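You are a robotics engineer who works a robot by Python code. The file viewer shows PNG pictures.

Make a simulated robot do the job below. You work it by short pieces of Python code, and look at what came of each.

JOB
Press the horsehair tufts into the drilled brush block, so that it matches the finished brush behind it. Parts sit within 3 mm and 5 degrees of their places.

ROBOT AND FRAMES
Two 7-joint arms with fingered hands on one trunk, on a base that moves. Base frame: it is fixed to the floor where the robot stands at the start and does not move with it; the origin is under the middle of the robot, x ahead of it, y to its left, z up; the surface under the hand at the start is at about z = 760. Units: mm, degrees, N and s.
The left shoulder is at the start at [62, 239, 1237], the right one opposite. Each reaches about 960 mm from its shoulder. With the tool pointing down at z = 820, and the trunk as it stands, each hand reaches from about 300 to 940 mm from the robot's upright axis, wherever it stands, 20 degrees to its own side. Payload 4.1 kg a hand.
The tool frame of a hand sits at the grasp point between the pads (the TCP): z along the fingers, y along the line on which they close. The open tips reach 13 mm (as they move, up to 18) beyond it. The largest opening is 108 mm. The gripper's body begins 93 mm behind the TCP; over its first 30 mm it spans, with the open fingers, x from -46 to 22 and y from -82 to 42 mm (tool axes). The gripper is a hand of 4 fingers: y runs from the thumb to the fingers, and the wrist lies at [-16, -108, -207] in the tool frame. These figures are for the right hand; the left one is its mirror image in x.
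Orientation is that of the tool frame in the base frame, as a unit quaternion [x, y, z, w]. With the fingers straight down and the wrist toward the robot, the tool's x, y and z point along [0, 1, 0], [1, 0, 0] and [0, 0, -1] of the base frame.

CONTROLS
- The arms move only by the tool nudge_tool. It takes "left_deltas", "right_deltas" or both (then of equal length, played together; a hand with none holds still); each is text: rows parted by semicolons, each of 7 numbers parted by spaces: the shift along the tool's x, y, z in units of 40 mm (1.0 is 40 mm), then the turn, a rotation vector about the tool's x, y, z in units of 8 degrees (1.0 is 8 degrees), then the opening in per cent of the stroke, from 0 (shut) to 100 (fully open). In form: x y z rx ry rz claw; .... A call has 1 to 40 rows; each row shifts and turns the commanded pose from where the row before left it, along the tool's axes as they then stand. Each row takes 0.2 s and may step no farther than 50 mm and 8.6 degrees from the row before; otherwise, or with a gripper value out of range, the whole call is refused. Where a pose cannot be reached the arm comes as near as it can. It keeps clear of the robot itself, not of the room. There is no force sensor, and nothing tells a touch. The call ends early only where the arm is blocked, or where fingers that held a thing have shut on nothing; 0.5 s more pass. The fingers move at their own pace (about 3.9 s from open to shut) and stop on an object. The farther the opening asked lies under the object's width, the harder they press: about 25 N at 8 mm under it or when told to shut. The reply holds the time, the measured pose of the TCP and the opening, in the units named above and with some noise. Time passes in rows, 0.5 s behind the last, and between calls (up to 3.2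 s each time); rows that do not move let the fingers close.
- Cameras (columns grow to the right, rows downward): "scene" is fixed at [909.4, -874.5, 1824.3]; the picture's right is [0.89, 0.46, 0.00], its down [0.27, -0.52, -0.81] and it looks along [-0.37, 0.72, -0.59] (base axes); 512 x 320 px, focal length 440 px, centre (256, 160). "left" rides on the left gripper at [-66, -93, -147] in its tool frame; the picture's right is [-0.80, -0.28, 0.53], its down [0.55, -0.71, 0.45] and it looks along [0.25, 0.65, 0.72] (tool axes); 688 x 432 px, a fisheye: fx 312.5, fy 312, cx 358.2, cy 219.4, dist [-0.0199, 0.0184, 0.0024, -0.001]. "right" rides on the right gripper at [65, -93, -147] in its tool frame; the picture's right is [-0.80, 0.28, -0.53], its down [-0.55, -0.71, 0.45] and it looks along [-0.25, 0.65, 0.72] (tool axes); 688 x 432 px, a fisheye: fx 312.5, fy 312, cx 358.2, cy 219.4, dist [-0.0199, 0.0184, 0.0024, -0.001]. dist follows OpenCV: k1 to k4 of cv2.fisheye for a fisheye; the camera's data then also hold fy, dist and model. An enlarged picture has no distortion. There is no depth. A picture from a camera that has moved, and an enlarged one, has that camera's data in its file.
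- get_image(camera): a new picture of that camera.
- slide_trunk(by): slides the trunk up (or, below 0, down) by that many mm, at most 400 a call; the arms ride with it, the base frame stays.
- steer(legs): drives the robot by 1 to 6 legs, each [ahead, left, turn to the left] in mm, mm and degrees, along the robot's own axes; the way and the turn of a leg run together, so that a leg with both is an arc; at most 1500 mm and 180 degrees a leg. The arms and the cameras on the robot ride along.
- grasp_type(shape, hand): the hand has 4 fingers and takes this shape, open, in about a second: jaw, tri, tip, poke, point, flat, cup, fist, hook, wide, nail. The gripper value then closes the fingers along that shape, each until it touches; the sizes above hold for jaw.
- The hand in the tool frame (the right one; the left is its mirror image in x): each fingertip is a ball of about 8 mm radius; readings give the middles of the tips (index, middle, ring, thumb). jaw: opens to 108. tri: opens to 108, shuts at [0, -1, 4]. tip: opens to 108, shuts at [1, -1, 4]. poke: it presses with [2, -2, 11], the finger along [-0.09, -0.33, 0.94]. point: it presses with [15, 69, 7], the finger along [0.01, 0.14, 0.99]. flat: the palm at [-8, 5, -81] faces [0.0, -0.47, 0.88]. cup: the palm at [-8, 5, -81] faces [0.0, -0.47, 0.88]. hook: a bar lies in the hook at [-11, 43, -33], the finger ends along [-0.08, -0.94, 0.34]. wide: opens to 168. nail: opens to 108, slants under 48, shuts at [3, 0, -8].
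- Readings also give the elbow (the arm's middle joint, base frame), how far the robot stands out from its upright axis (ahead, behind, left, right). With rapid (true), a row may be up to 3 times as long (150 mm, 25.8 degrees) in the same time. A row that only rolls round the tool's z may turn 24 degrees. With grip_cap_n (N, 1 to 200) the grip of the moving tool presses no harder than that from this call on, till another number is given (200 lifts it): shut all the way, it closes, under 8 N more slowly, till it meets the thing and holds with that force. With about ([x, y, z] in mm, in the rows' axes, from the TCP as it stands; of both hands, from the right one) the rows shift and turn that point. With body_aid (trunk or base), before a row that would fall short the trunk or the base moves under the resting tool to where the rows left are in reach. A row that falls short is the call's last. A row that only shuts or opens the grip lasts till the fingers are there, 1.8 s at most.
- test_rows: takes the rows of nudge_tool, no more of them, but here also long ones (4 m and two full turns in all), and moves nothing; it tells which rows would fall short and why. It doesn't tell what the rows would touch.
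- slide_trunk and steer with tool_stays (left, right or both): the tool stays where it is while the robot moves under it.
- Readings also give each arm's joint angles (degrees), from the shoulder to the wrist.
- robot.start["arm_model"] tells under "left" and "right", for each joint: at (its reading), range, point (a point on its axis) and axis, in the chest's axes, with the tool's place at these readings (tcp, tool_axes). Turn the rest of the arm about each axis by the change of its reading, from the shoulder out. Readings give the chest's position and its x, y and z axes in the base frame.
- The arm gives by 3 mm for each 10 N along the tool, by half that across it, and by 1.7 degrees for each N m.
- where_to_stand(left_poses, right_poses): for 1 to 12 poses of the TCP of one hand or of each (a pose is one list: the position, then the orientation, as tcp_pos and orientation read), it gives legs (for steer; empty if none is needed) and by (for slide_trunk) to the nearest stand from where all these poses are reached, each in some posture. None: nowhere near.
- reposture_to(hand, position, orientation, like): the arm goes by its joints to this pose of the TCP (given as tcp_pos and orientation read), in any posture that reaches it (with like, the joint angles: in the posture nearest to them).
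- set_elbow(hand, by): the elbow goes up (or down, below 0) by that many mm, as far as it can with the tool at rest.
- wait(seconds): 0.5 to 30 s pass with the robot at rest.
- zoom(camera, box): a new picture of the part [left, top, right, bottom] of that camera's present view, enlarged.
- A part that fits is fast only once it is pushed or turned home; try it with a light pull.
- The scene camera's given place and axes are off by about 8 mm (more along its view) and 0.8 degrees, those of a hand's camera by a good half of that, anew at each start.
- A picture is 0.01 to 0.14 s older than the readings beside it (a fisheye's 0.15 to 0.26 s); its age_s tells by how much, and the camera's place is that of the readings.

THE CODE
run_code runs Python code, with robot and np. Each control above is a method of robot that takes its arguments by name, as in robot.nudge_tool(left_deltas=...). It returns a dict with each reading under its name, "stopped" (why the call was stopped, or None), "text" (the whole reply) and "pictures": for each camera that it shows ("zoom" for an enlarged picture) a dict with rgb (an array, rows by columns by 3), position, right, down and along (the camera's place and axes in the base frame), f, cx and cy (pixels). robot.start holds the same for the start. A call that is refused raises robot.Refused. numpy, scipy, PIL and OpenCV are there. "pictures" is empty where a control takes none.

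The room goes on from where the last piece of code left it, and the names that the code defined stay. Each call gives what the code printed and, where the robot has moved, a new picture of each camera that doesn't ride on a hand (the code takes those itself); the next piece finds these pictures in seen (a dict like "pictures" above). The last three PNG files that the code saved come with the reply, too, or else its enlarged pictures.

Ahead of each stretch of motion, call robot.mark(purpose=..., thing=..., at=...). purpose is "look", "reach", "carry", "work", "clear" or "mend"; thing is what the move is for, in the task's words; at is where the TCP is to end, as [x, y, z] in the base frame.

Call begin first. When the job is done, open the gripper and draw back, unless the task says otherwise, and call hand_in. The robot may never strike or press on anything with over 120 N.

Request:
begin()

```text
The code runs in /workdir/runs/start0.
clock: 0.0
left_tcp_pos: [427.1, 540.3, 1011.9]
left_orientation: [0.706, 0.708, -0.001, 0.0]
left_width: 107.3
left_shape: jaw
left_fingertips: [[-9.7, 60.5, 3.6], [10.3, 60.1, 3.6], [28.5, 62.5, 0.0], [6.8, -62.0, 2.3]]
left_joint angles: [-21.4, 65.4, 29.8, 132.7, 63.7, -75.9, 23.1]
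left_elbow: [-0.9, 592.5, 1096.5]
right_tcp_pos: [567.2, 41.1, 1085.6]
right_orientation: [0.707, 0.707, -0.002, 0.0]
right_width: 107.8
right_shape: jaw
right_fingertips: [[9.1, 60.4, 3.9], [-9.6, 62.5, 2.8], [-28.1, 61.9, -0.8], [-7.2, -60.7, 2.5]]
right_joint angles: [93.2, 35.2, -69.6, 103.8, -118.0, 90.9, -93.2]
right_elbow: [464.3, -307.6, 1312.7]
trunk travel left (down, up): [-742.0, 198.0]
robot x, y, heading: [-1.5, 0.8, -0.1]
stands out: [648.0, 289.0, 672.0, 363.0]
chest position: [2.7, 2.9, 1234.2]
chest axes: [[1.0, 0.0, -0.003], [0.0, 1.0, -0.002], [0.003, 0.002, 1.0]]
at 0 s; pictures: scene
```

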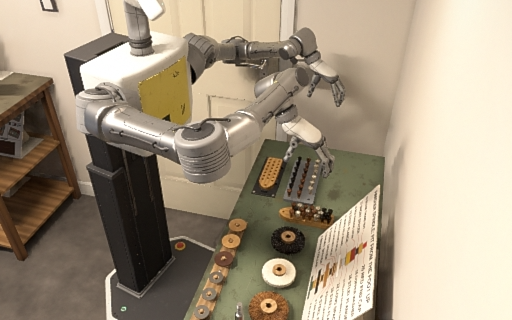

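```python
from PIL import Image
import json
print(robot.start.keys())
print(robot.start['arm_model'])
def save(p,name):
    Image.fromarray(p['rgb']).save(name)
z=robot.zoom(camera='scene',box=[240,140,360,240])
print(z['text'])
p=z['pictures']['zoom']; print({k:v for k,v in p.items() if k!='rgb'}, p['rgb'].shape)
save(p,'z0.png'); Z0=p
r=robot.get_image(camera='right'); R0=r['pictures']['right']; save(R0,'r0.png'); print({k:v for k,v in R0.items() if k!='rgb'})
r=robot.get_image(camera='left'); L0=r['pictures']['left']; save(L0,'l0.png')
```

```text
dict_keys(['stopped', 'text', 'clock', 'left_tcp_pos', 'left_orientation', 'left_width', 'left_shape', 'left_fingertips', 'left_joint angles', 'left_elbow', 'right_tcp_pos', 'right_orientation', 'right_width', 'right_shape', 'right_fingertips', 'right_joint angles', 'right_elbow', 'trunk travel left (down, up)', 'robot x, y, heading', 'stands out', 'chest position', 'chest axes', 'pictures', 'arm_model'])
{'left': {'at': [-21.43, 65.39, 29.81, 132.68, 63.73, -75.93, 23.06], 'range': [[-66.0, 170.0], [-23.0, 147.0], [-147.0, 147.0], [2.0, 144.0], [-164.0, 164.0], [-115.0, 115.0], [-172.0, 172.0]], 'point': [[66.3, 163.2, 0.8], [58.3, 236.3, 2.4], [30.5, 339.3, -40.3], [-4.8, 589.2, -135.8], [100.3, 576.3, -105.1], [313.1, 550.7, -11.8], [346.4, 550.8, -55.6]], 'axis': [[0.0009, -0.9547, -0.2974], [0.9319, 0.1087, -0.346], [0.2424, -0.8963, 0.3714], [0.2292, -0.3191, -0.9196], [-0.8574, 0.3811, -0.3459], [-0.3118, -0.9193, -0.24], [-0.6057, -0.0023, 0.7957]], 'slides': [False, False, False, False, False, False, False], 'tcp': [422.4, 535.1, -218.3], 'tool_axes': [[0.0001, 1.0, 0.003], [1.0, -0.0002, 0.0049], [0.0049, 0.003, -1.0]]}, 'right': {'at': [93.2, 35.17, -69.65, 103.79, -118.0, 90.89, -93.23], 'range': [[-66.0, 170.0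], [-23.0, 147.0], [-147.0, 147.0], [2.0, 144.0], [-164.0, 164.0], [-115.0, 115.0], [-172.0, 172.0]], 'point': [[66.3, -168.1, 0.2], [87.9, -235.0, 22.0], [196.9, -267.1, 38.6], [459.9, -311.7, 80.0], [494.7, -207.6, 90.3], [450.8, 20.2, 62.0], [484.1, 20.4, 18.2]], 'axis': [[-0.0009, -0.9559, 0.2936], [0.0587, -0.2931, -0.9543], [0.9493, -0.2795, 0.1442], [-0.1625, -0.0431, 0.9858], [0.0352, 0.9982, 0.0494], [-0.7944, 0.0579, -0.6046], [0.6057, 0.0025, -0.7957]], 'slides': [False, False, False, False, False, False, False], 'tcp': [560.0, 37.0, -144.4], 'tool_axes': [[-0.0003, 1.0, 0.0029], [1.0, 0.0002, 0.0049], [0.0049, 0.0029, -1.0]]}}
3.20 times; it has an f, cx and cy of its own
{'position': array([ 909.4, -874.5, 1824.3]), 'right': array([0.8863, 0.4631, 0.    ]), 'down': array([ 0.2733, -0.523 , -0.8073]), 'along': array([-0.3739,  0.7156, -0.5901]), 'f': 1406.7, 'cx': 115.2, 'cy': 64.0, 'age_s': 0.05} (320, 512, 3)
{'position': array([ 475.2,  107.6, 1234. ]), 'right': array([ 0.2833, -0.7973,  0.533 ]), 'down': array([-0.7058, -0.5496, -0.447 ]), 'along': array([ 0.6493, -0.2496, -0.7184]), 'f': 312.5, 'cx': 358.2, 'cy': 219.4, 'fy': 312.0, 'dist': array([-0.0199,  0.0184,  0.0024, -0.001 ]), 'model': 'fisheye', 'age_s': 0.201}
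at 0 s; pictures: z0.png, r0.png, l0.png
```

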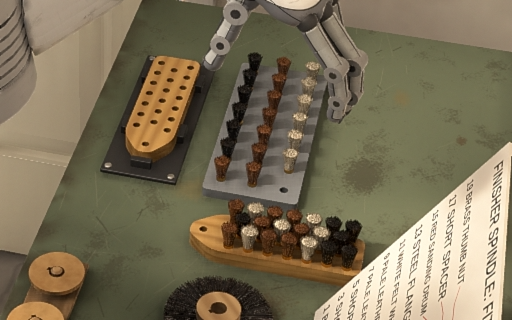

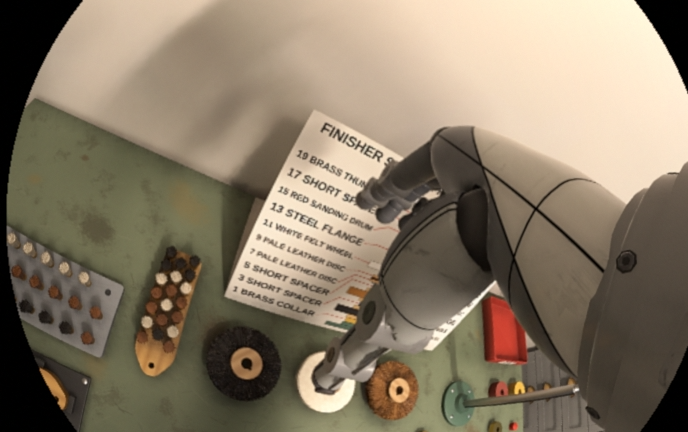

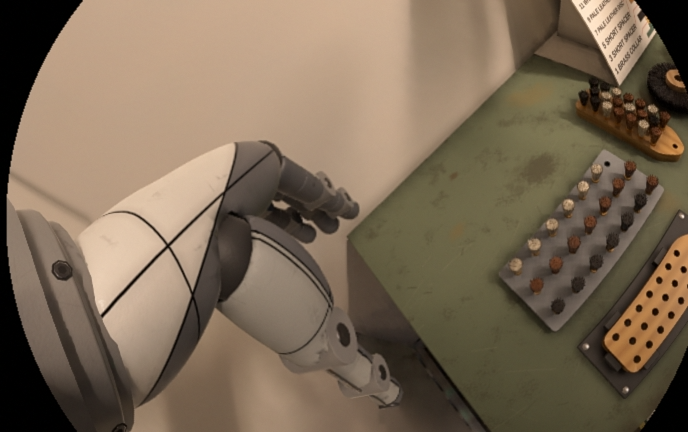

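```python
def zoom(cam,box,name=None,up=1):
    z=robot.zoom(camera=cam,box=box)
    p=z['pictures']['zoom']
    if name:
        im=Image.fromarray(p['rgb'])
        if up!=1: im=im.resize((int(im.width*up),int(im.height*up)),Image.BICUBIC)
        im.save(name)
    return p
Zm=zoom('scene',[270,187,350,237],'zm.png',2.5)
Zb=zoom('scene',[232,150,312,200],'zb.png',2.5)
Zt=zoom('scene',[262,153,342,203],'zt.png',2.5)
print({k:v for k,v in Zm.items() if k!='rgb'})
```

```text
{'position': array([ 909.4, -874.5, 1824.3]), 'right': array([0.8863, 0.4631, 0.    ]), 'down': array([ 0.2733, -0.523 , -0.8073]), 'along': array([-0.3739,  0.7156, -0.5901]), 'f': 2813.4, 'cx': -89.6, 'cy': -172.8, 'age_s': 0.05}
at 0 s; pictures: zm.png, zb.png, zt.png
```

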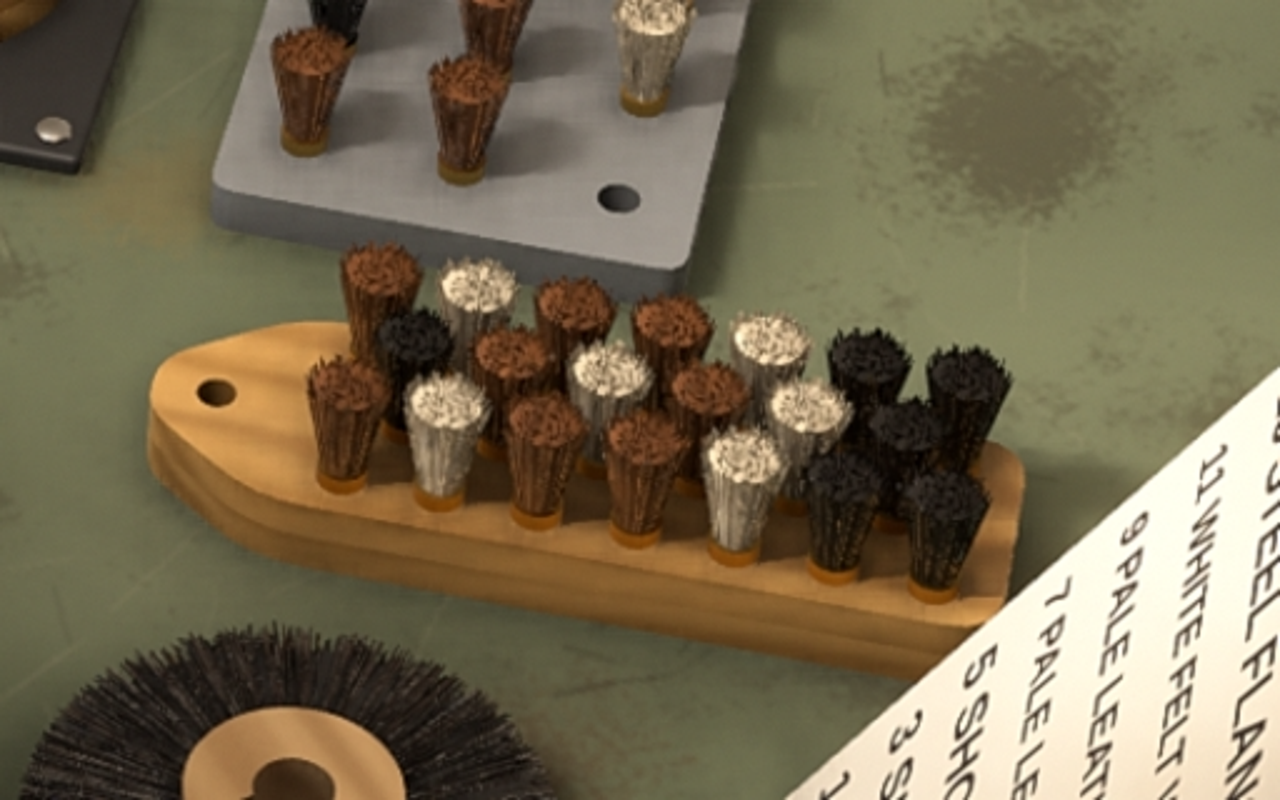

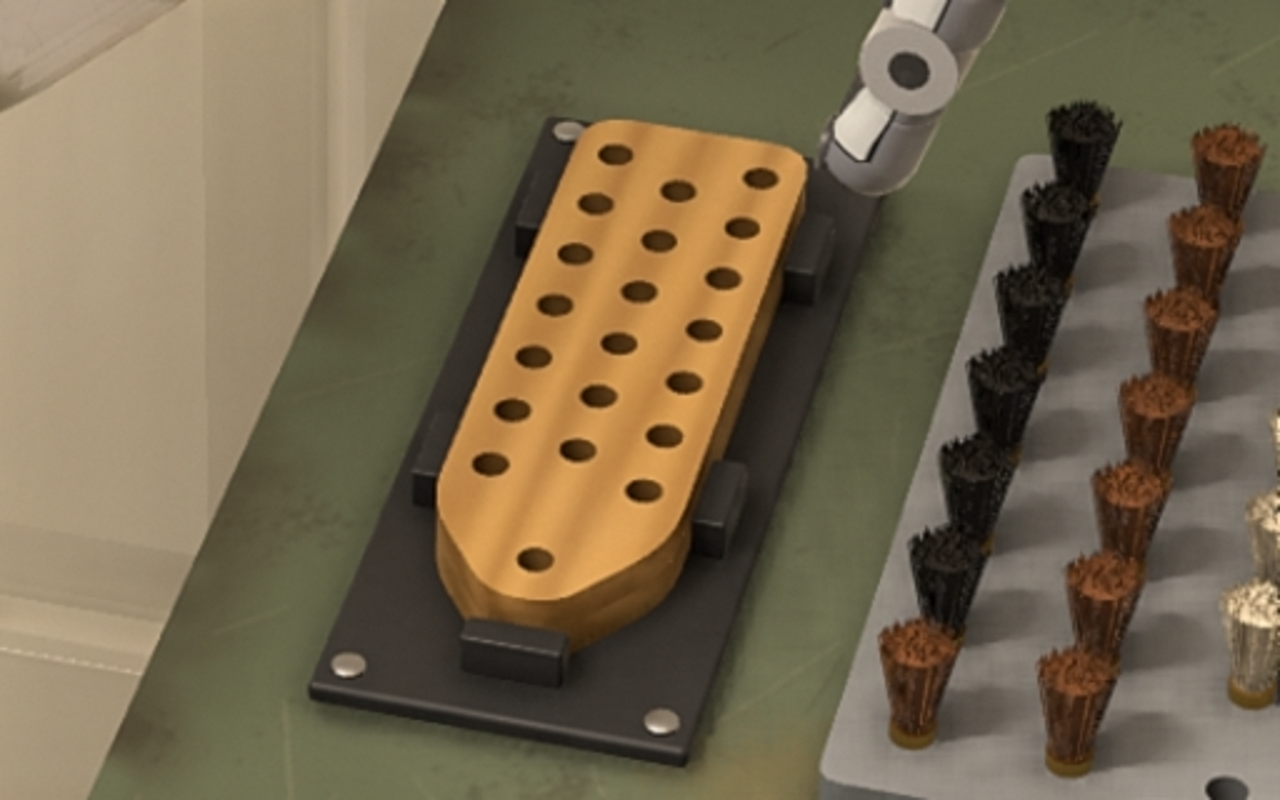

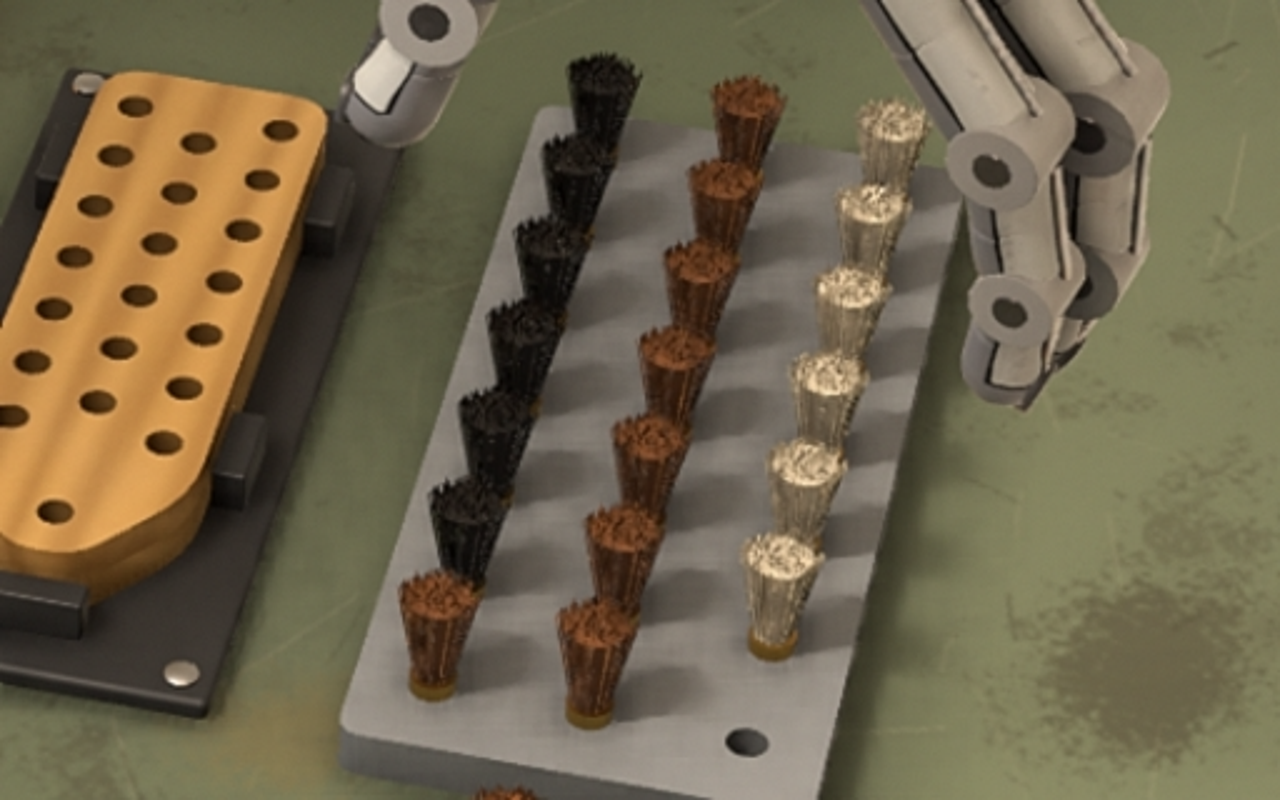

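```python
Rm=zoom('right',[90,240,250,385],'rm.png',2)
Lm=zoom('left',[565,65,688,170],'lm.png',2)
Lt=zoom('left',[490,140,688,400],'lt.png',2)
print({k:v for k,v in Rm.items() if k!='rgb'},Rm['rgb'].shape)
print({k:v for k,v in Lm.items() if k!='rgb'})
print({k:v for k,v in Lt.items() if k!='rgb'})
```

```text
{'position': array([ 475.2,  107.6, 1234. ]), 'right': array([ 0.2833, -0.7973,  0.533 ]), 'down': array([-0.7058, -0.5496, -0.447 ]), 'along': array([ 0.6493, -0.2496, -0.7184]), 'f': 696.2, 'cx': 940.1, 'cy': 29.1, 'age_s': 0.201} (688, 688, 3)
{'position': array([ 335.3,  474.3, 1159.2]), 'right': array([-0.2846, -0.7977, -0.5317]), 'down': array([-0.7063,  0.5495, -0.4462]), 'along': array([ 0.6482,  0.2485, -0.7198]), 'f': 352.0, 'cx': -67.0, 'cy': 754.7, 'age_s': 0.19}
{'position': array([ 335.3,  474.3, 1159.2]), 'right': array([-0.2846, -0.7977, -0.5317]), 'down': array([-0.7063,  0.5495, -0.4462]), 'along': array([ 0.6482,  0.2485, -0.7198]), 'f': 266.2, 'cx': 117.0, 'cy': 117.0, 'age_s': 0.19}
at 0 s; pictures: rm.png, lm.png, lt.png
```

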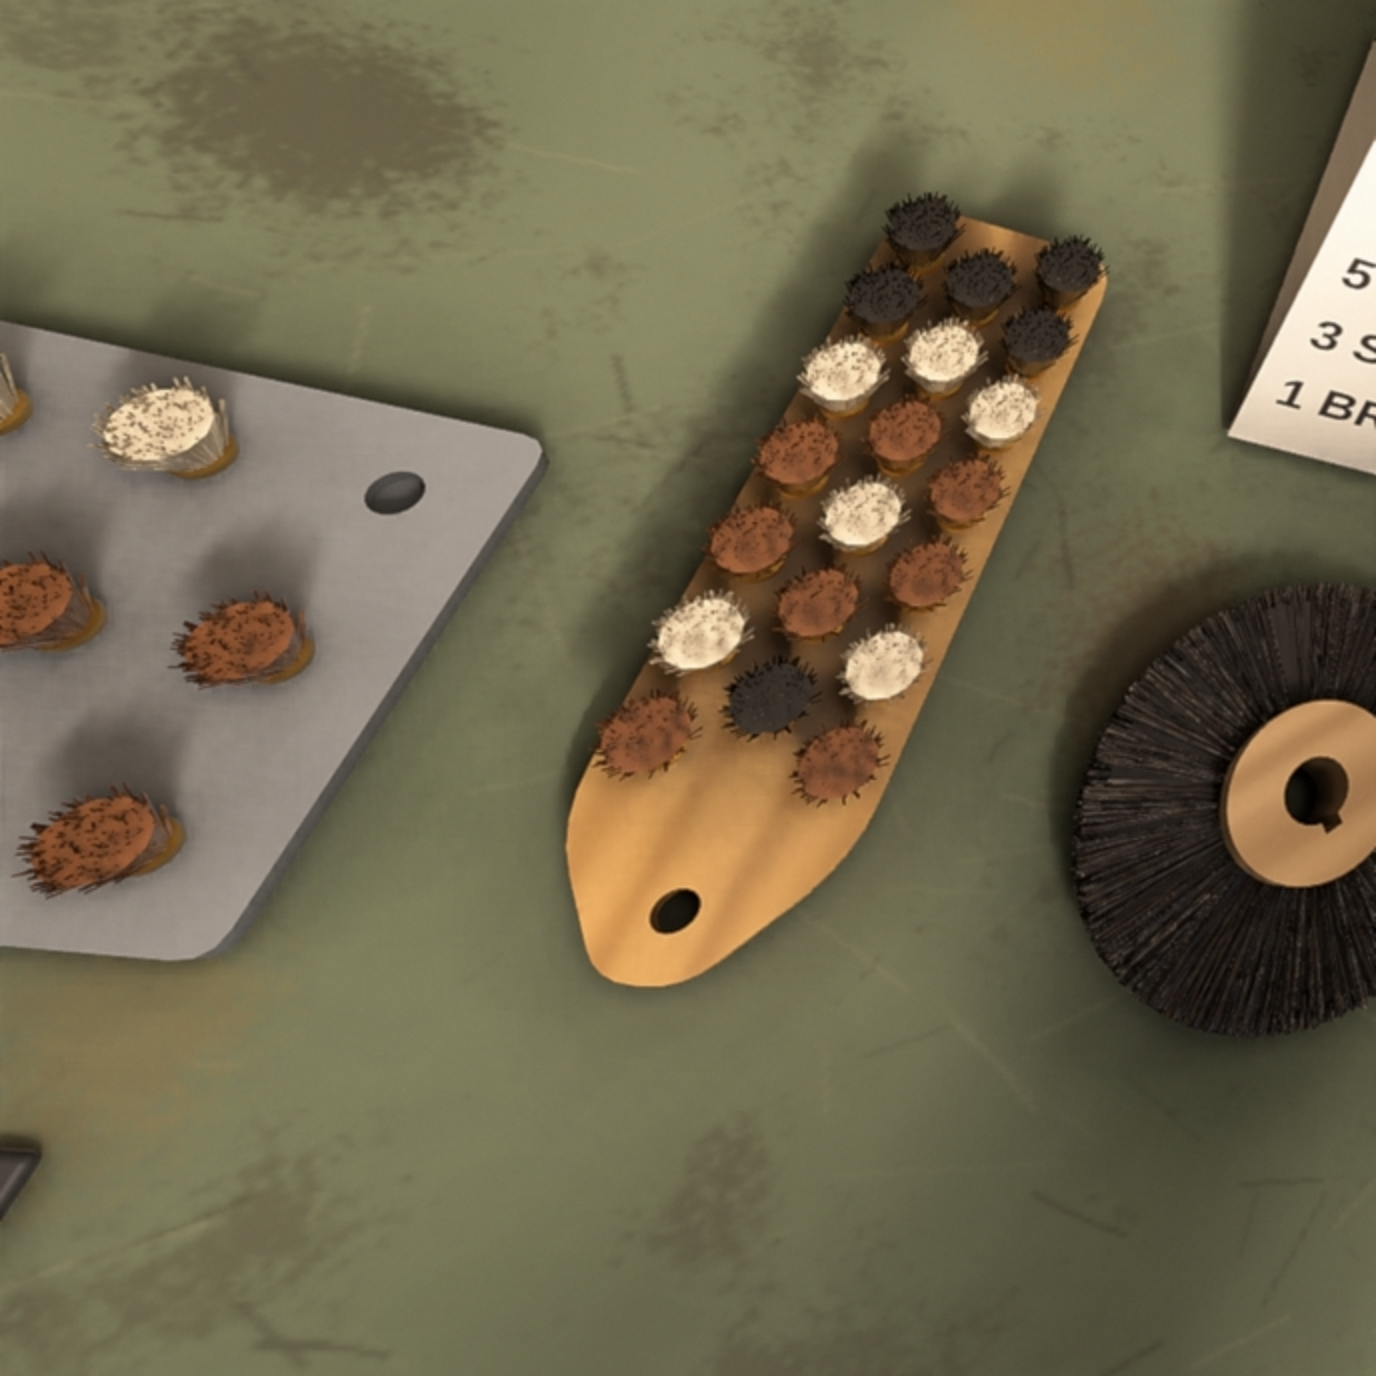

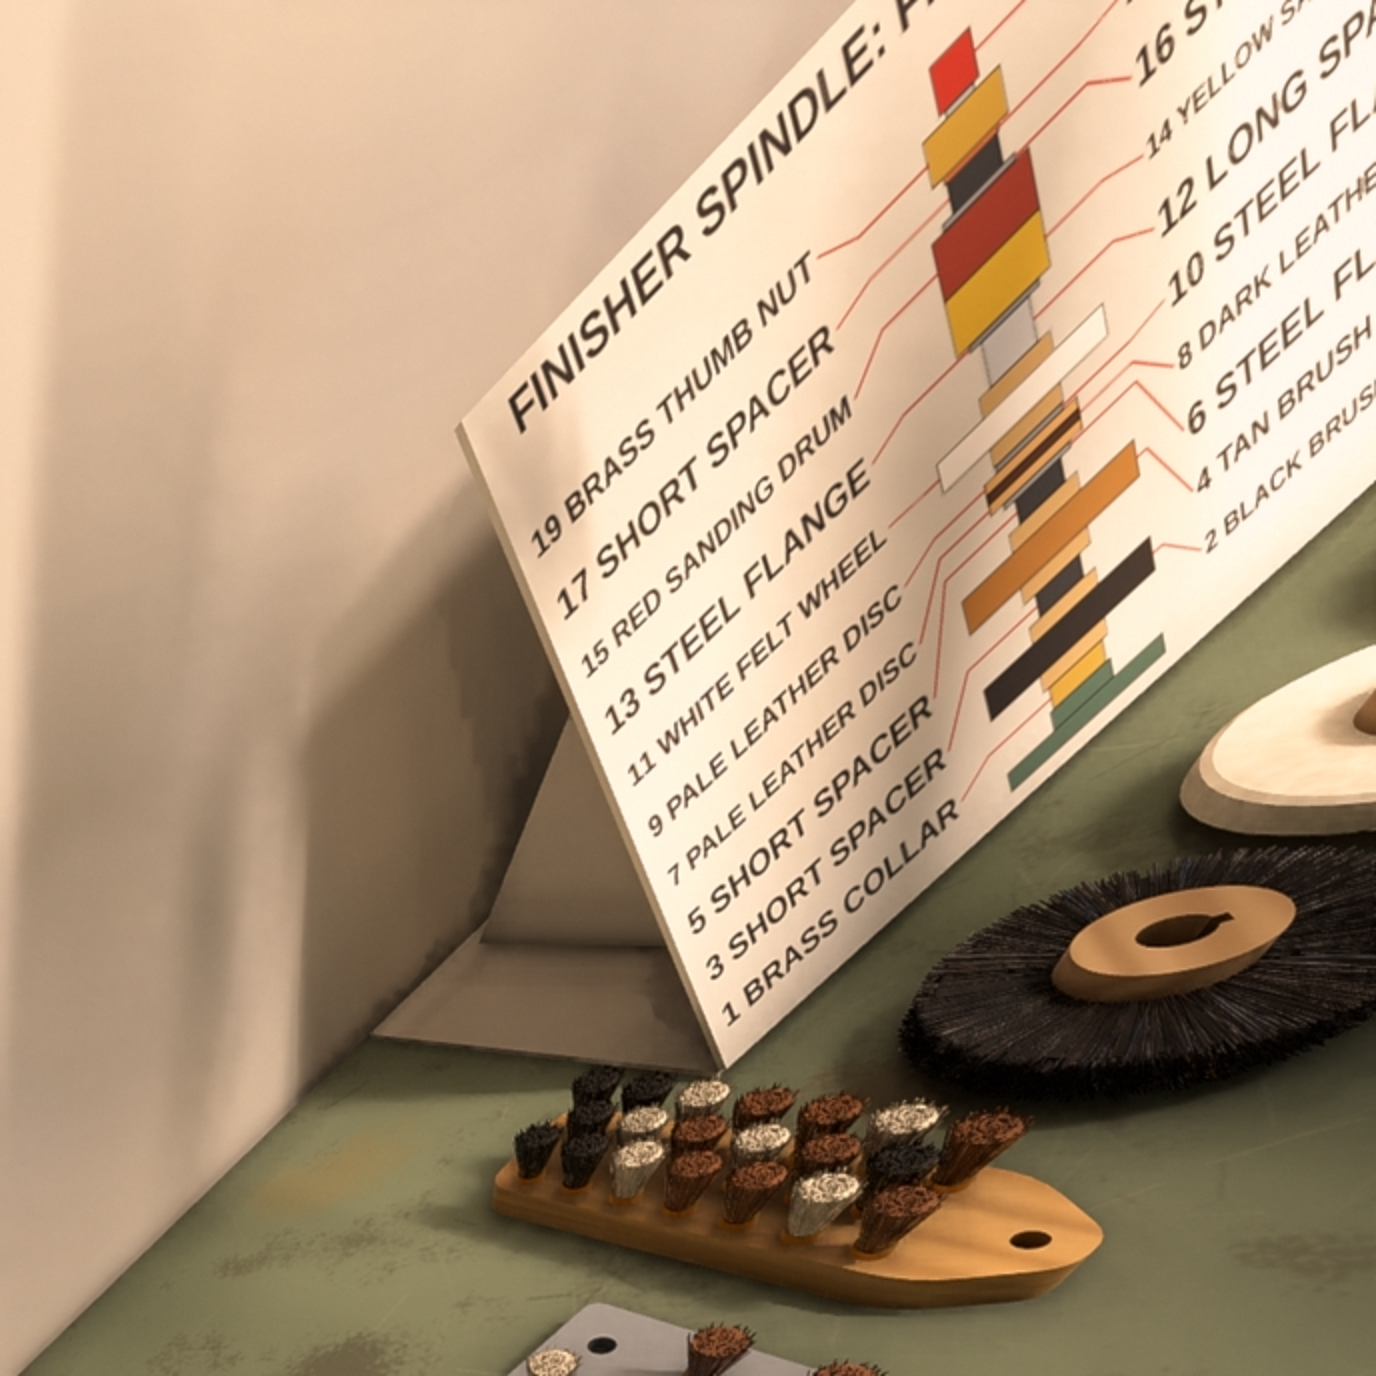

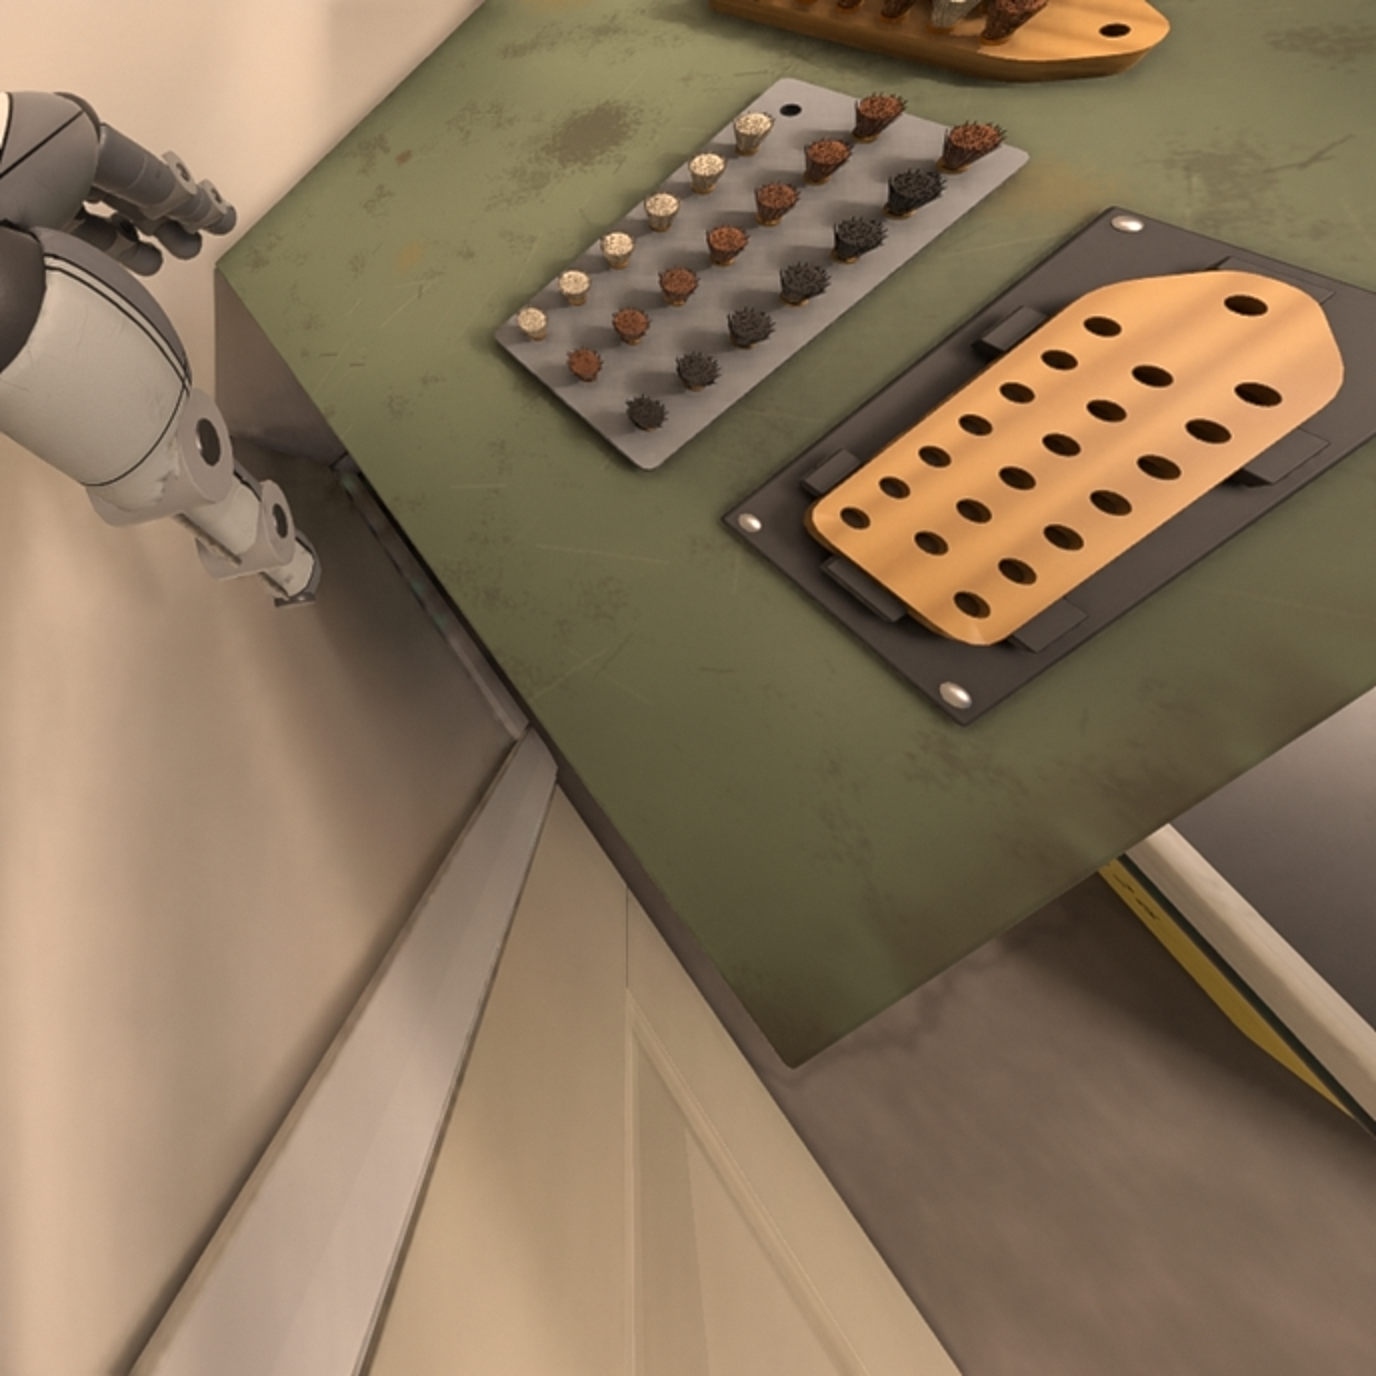

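```python
import cv2
from scipy.spatial.transform import Rotation as Rot
from scipy.optimize import least_squares
np.set_printoptions(precision=2,suppress=True,linewidth=160)
def ray(p,u,v):
    d=p['right']*(u-p['cx'])/p['f']+p['down']*(v-p['cy'])/p['f']+p['along']
    return d/np.linalg.norm(d)
def onz(p,u,v,z):
    d=ray(p,u,v); return p['position']+d*(z-p['position'][2])/d[2]
def proj(p,X):
    X=np.asarray(X,float)-p['position']
    x=X@p['right'];y=X@p['down'];z=X@p['along']
    if p.get('model')=='fisheye':
        r=np.hypot(x,y); th=np.arctan2(r,z); k=p['dist']
        td=th*(1+k[0]*th**2+k[1]*th**4+k[2]*th**6+k[3]*th**8)
        return np.stack([p['cx']+p['f']*td*x/r,p['cy']+p['fy']*td*y/r],-1)
    return np.stack([p['cx']+p['f']*x/z,p['cy']+p['f']*y/z],-1)
def tri(obs):
    A=np.zeros((3,3));b=np.zeros(3)
    for p,u,v in obs:
        d=ray(p,u,v);M=np.eye(3)-np.outer(d,d);A+=M;b+=M@p['position']
    X=np.linalg.solve(A,b)
    return X,[np.linalg.norm(np.cross(X-p['position'],ray(p,u,v))) for p,u,v in obs]
print('block nose hole',tri([(Zb,535/2.5,559/2.5),(Lt,1245/2,305/2)]))
print('block',tri([(Zb,490/2.5,464/2.5),(Lt,1258/2,394/2)]))
print('block',tri([(Zb,643/2.5,490/2.5),(Lt,1102/2,326/2)]))
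print('block',tri([(Zb,615/2.5,154/2.5),(Lt,972/2,604/2)]))
print('block',tri([(Zb,760/2.5,178/2.5),(Lt,855/2,518/2)]))
print('tray hole',tri([(Zt,747/2.5,742/2.5),(Lt,790/2,110/2),(Rm,395/2,493/2)]))
print('tray hole',tri([(Lt,790/2,110/2),(Rm,395/2,493/2)]))
print('model hole',tri([(Zm,216/2.5,393/2.5),(Lt,1114/2,30/2),(Rm,675/2,911/2)]))
print('white top',tri([(Zt,782/2.5,555/2.5),(Lt,754/2,125/2),(Rm,160/2,424/2)]))
print('brown top',tri([(Zt,439/2.5,596/2.5),(Lt,975/2,136/2),(Rm,92/2,840/2)]))
print('black top',tri([(Zt,604/2.5,76/2.5),(Lt,647/2,412/2)]))
print('white top',tri([(Zt,893/2.5,121/2.5),(Lt,531/2,321/2)]))
print('model brown top',tri([(Zm,380/2.5,268/2.5),(Lm,915/2,1200/2),(Rm,646/2,735/2)]))
Lb=zoom('left',[600,290,660,375],'lb.png',2)
print({k:v for k,v in Lb.items() if k!='rgb'})
Zs=zoom('scene',[283,183,307,203],'zs.png',2)
print({k:v for k,v in Zs.items() if k!='rgb'})
```

```text
block nose hole (array([350.47, 242.15, 802.85]), [np.float64(13.292345626194003), np.float64(13.292345626194063)])
block (array([326.53, 267.55, 804.26]), [np.float64(12.953716108578226), np.float64(12.953716108578272)])
block (array([361.42, 274.88, 803.19]), [np.float64(13.7194143344853), np.float64(13.71941433448538)])
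block (array([301.13, 384.56, 809.14]), [np.float64(13.273637329263146), np.float64(13.273637329263016)])
block (array([335.31, 392.53, 807.  ]), [np.float64(14.31385181716526), np.float64(14.313851817165444)])
tray hole (array([515.5 , 248.28, 784.15]), [np.float64(17.275189434697634), np.float64(14.667277948501326), np.float64(5.107170434261695)])
tray hole (array([510.07, 242.79, 776.23]), [np.float64(6.2117376784262905), np.float64(6.211737678426442)])
model hole (array([465.57, 144.99, 791.61]), [np.float64(15.630021736813845), np.float64(14.484485763188637), np.float64(5.846600037552016)])
white top (array([507.84, 281.16, 809.85]), [np.float64(18.224899141191774), np.float64(15.380098141807087), np.float64(5.396890463195414)])
brown top (array([446.34, 233.07, 812.09]), [np.float64(16.814728800655665), np.float64(14.617365832008172), np.float64(6.423604934095263)])
black top (array([401.57, 430.94, 817.19]), [np.float64(16.47148679364982), np.float64(16.471486793649913)])
white top (array([470.43, 447.72, 812.14]), [np.float64(17.03259711528716), np.float64(17.0325971152872)])
model brown top (array([490.42, 168.9 , 817.79]), [np.float64(17.039212286913937), np.float64(15.97984112559892), np.float64(5.221100883696752)])
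{'position': array([ 335.3,  474.3, 1159.2]), 'right': array([-0.28, -0.8 , -0.53]), 'down': array([-0.71,  0.55, -0.45]), 'along': array([ 0.65,  0.25, -0.72]), 'f': 1034.2, 'cx': -1042.5, 'cy': -255.4, 'age_s': 0.19}
{'position': array([ 909.4, -874.5, 1824.3]), 'right': array([0.89, 0.46, 0.  ]), 'down': array([ 0.27, -0.52, -0.81]), 'along': array([-0.37,  0.72, -0.59]), 'f': 7033.5, 'cx': -368.0, 'cy': -368.0, 'age_s': 0.05}
at 0 s; pictures: lb.png, zs.png
```

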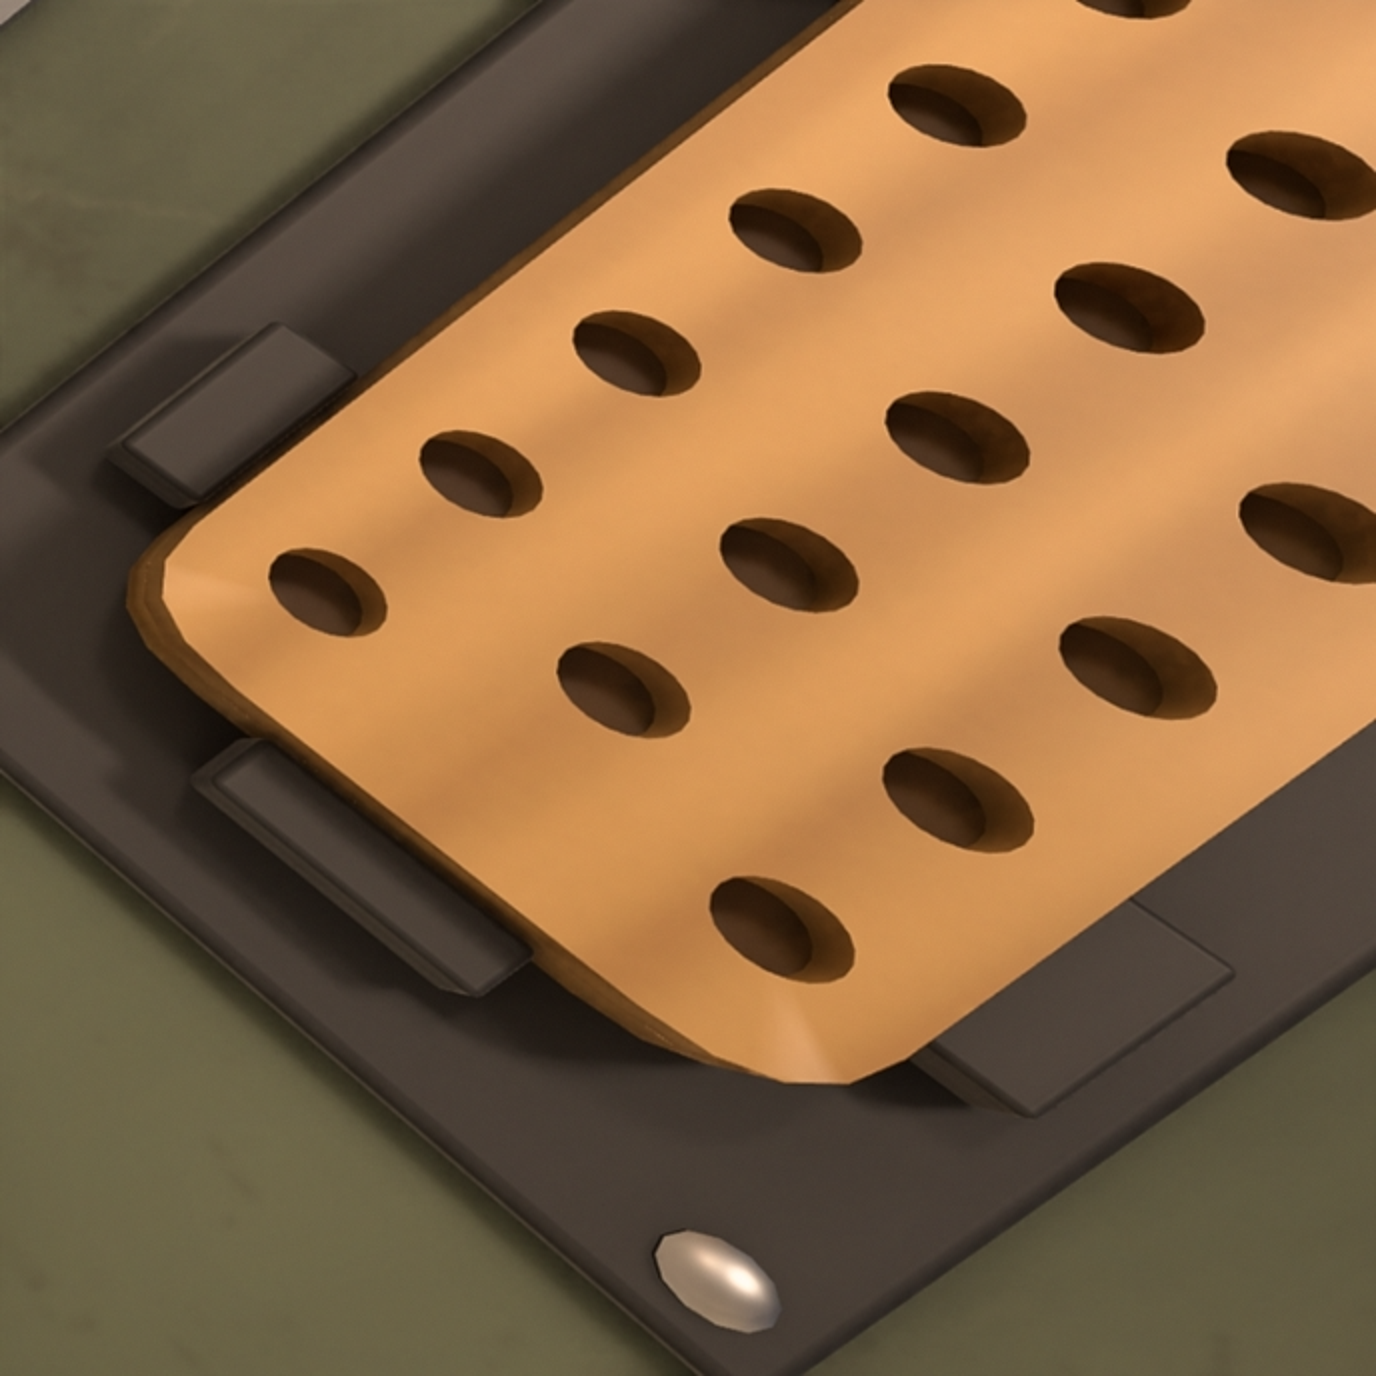

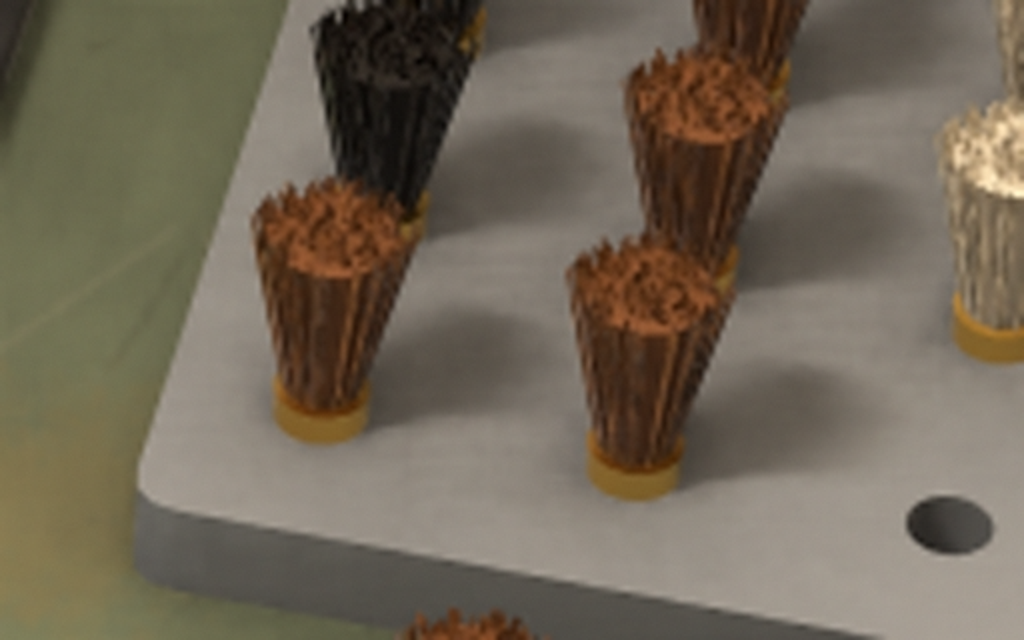

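```python
Zh=zoom('scene',[270,115,350,185],'zh.png',2.5)
Zl=zoom('scene',[285,45,365,115],'zl.png',2.5)
S0=robot.get_image(camera='scene')['pictures']['scene']
Zall=zoom('scene',[60,0,420,260],'zall.png',2.5)
for uv in [(160,207),(225,220),(80,193)]:
    print(uv,onz(S0,*uv,0))
for uv in [(266,140),(384,157),(190,320)]:
    print(uv,onz(S0,*uv,760))
```

```text
(160, 207) [-542.22  631.93    0.  ]
(225, 220) [-130.28  718.66    0.  ]
(80, 193) [-1076.17   501.87     0.  ]
(266, 140) [205.14 567.84 760.  ]
(384, 157) [695.12 680.31 760.  ]
(190, 320) [ 418.76 -325.79  760.  ]
at 0 s; pictures: zh.png, zl.png, zall.png
```

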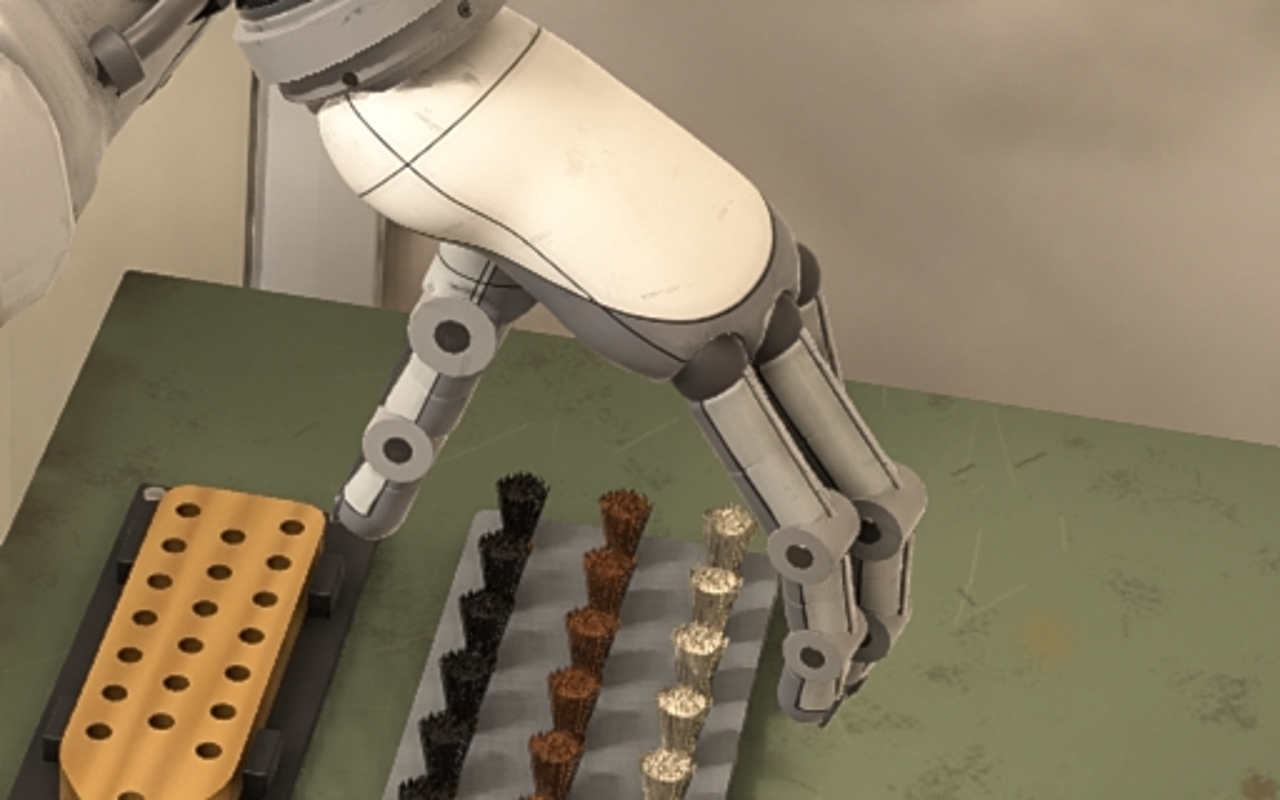

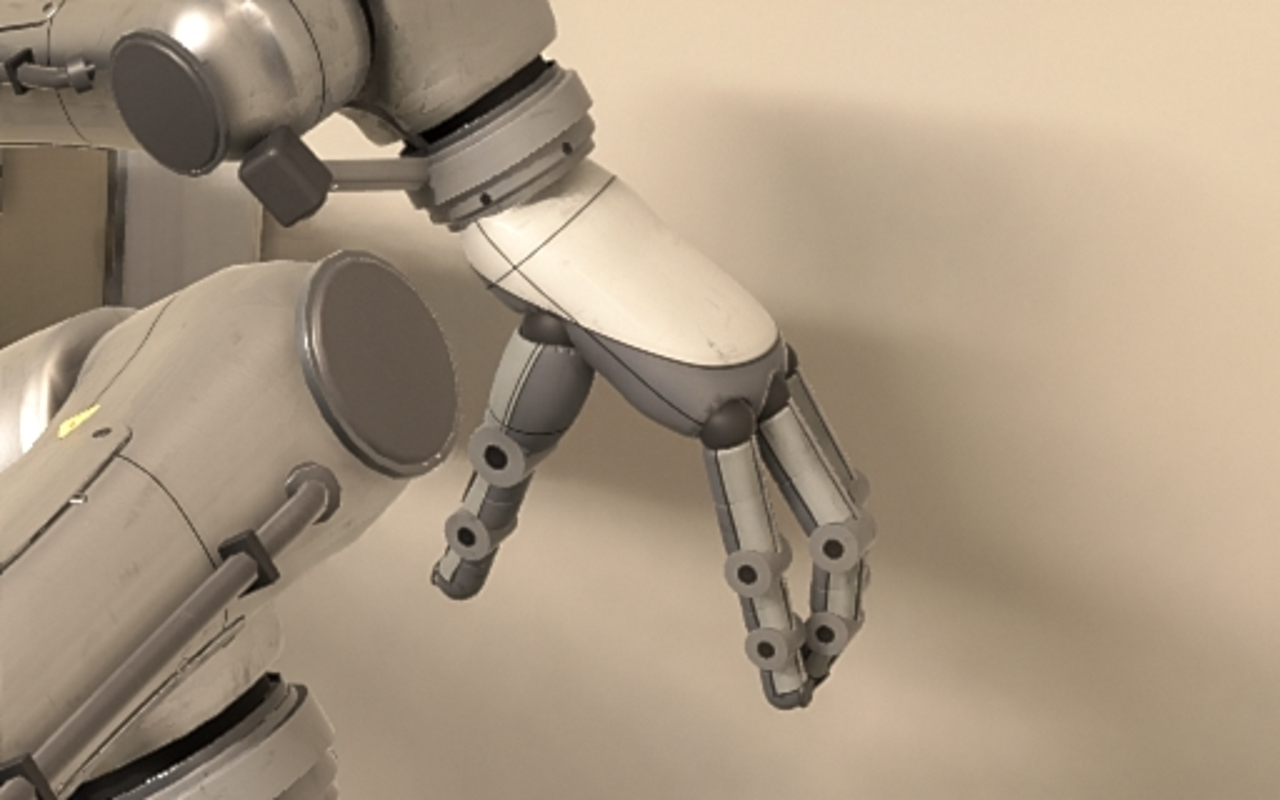

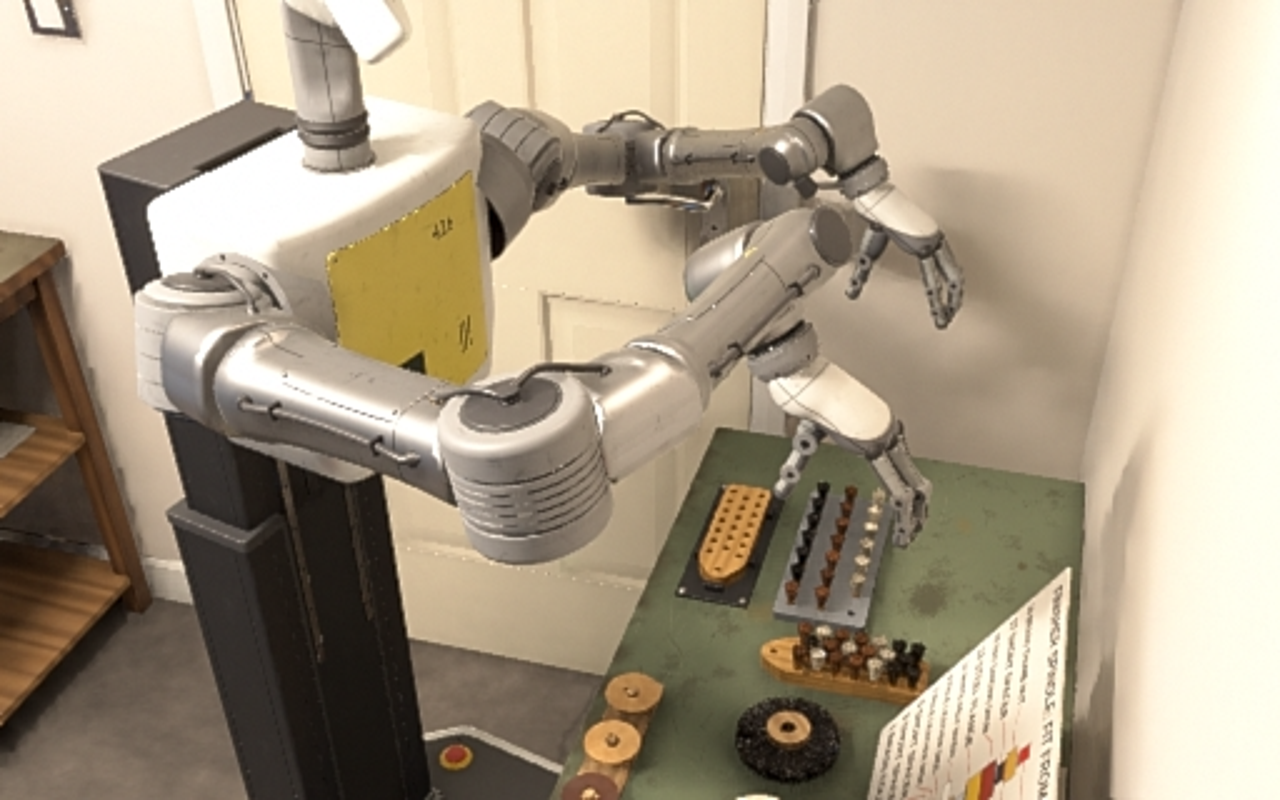

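```python
from scipy import ndimage as ndi
def fullcam(cam):
    return robot.get_image(camera=cam)['pictures'][cam]
def zoom_at(cam,X,half,name=None,up=1,P=None):
    P=P or fullcam(cam)
    u,v=proj(P,X); H,W=P['rgb'].shape[:2]
    hv=half if cam!='scene' else half*0.625
    box=[int(max(0,round(u-half))),int(max(0,round(v-hv))),int(min(W,round(u+half))),int(min(H,round(v+hv)))]
    return zoom(cam,box,name,up)
def ortho(p,c,z,size,res=0.2):
    # top-down rectified picture: columns -> -y, rows -> -x
    nx=int(size[0]/res);ny=int(size[1]/res)
    xs=c[0]+size[0]/2-(np.arange(nx)+.5)*res; ys=c[1]+size[1]/2-(np.arange(ny)+.5)*res
    X,Y=np.meshgrid(xs,ys,indexing='ij')
    uv=proj(p,np.stack([X,Y,np.full_like(X,z)],-1))-0.5
    im=cv2.remap(p['rgb'],uv[...,0].astype(np.float32),uv[...,1].astype(np.float32),cv2.INTER_CUBIC)
    return im,xs,ys
def find_holes(p,c,z,size=(120,220),res=0.1):
    im,xs,ys=ortho(p,c,z,size,res)
    f=im.astype(float); R=ndi.gaussian_filter(f[...,0],1)
    wood=(f[...,0]>120)&(f[...,0]>1.8*f[...,2])
    wv=np.median(R[wood]); 
    lab,n=ndi.label(R<wv*0.64)
    out=[]
    for i,s in enumerate(ndi.find_objects(lab)):
        m=lab[s]==i+1; a=m.sum()*res*res
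        if 30<a<90 and max(m.shape)*res<12:
            r,cc=ndi.center_of_mass(m); r+=s[0].start; cc+=s[1].start
            X=np.array([xs[0]-r*res,ys[0]-cc*res,z]); out.append((X,2*np.sqrt(a/np.pi),proj(p,X)))
    return out,im
LB=zoom('left',[600,225,688,375],'lb.png',1.5)
hl,im=find_holes(LB,(340,320),790)
for h in hl: print(h[0],round(h[1],2))
hs,im2=find_holes(Zb,(320,340),790)
for h in hs: print(h[0],round(h[1],2))
LT=zoom('left',[498,148,665,333],'lt.png',2)
Image.fromarray(np.vstack([im,im2])).resize((1100,1200)).save('o.png')
```

```text
[348.84 262.16 790.  ] 8.55
[344.22 282.36 790.  ] 8.59
[339.54 302.58 790.  ] 8.61
[337.9  228.22 790.  ] 8.41
[334.92 322.79 790.  ] 8.63
[330.3  342.99 790.  ] 8.69
[328.72 268.19 790.  ] 8.65
[325.7  363.19 790.  ] 8.68
[324.09 288.41 790.  ] 8.66
[321.11 383.39 790.  ] 8.71
[319.46 308.62 790.  ] 8.7
[314.86 328.83 790.  ] 8.76
[313.25 254.03 790.  ] 8.65
[310.24 349.03 790.  ] 8.79
[308.63 274.26 790.  ] 8.68
[305.68 369.22 790.  ] 8.79
[304.04 294.47 790.  ] 8.73
[299.43 314.67 790.  ] 8.76
[294.83 334.89 790.  ] 8.77
[290.22 355.08 790.  ] 8.81
[285.63 375.28 790.  ] 8.8
[368.82 291.32 790.  ] 8.38
[364.14 312.12 790.  ] 8.51
[359.34 332.82 790.  ] 8.47
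[357.64 256.88 790.  ] 8.24
[354.73 353.59 790.  ] 8.57
[349.95 374.39 790.  ] 8.69
[348.29 297.81 790.  ] 8.49
[345.33 395.2  790.  ] 8.59
[343.51 318.62 790.  ] 8.67
[340.64 415.94 790.  ] 8.64
[338.83 339.37 790.  ] 8.62
[334.18 360.18 790.  ] 8.73
[332.45 283.62 790.  ] 8.66
[329.51 380.94 790.  ] 8.87
[327.78 304.36 790.  ] 8.76
[324.8  401.68 790.  ] 8.87
[323.08 325.17 790.  ] 8.81
[318.45 345.91 790.  ] 8.82
[313.74 366.67 790.  ] 8.82
[309.05 387.47 790.  ] 8.85
[304.34 408.25 790.  ] 8.79
at 0 s; pictures: lb.png, lt.png, o.png
```

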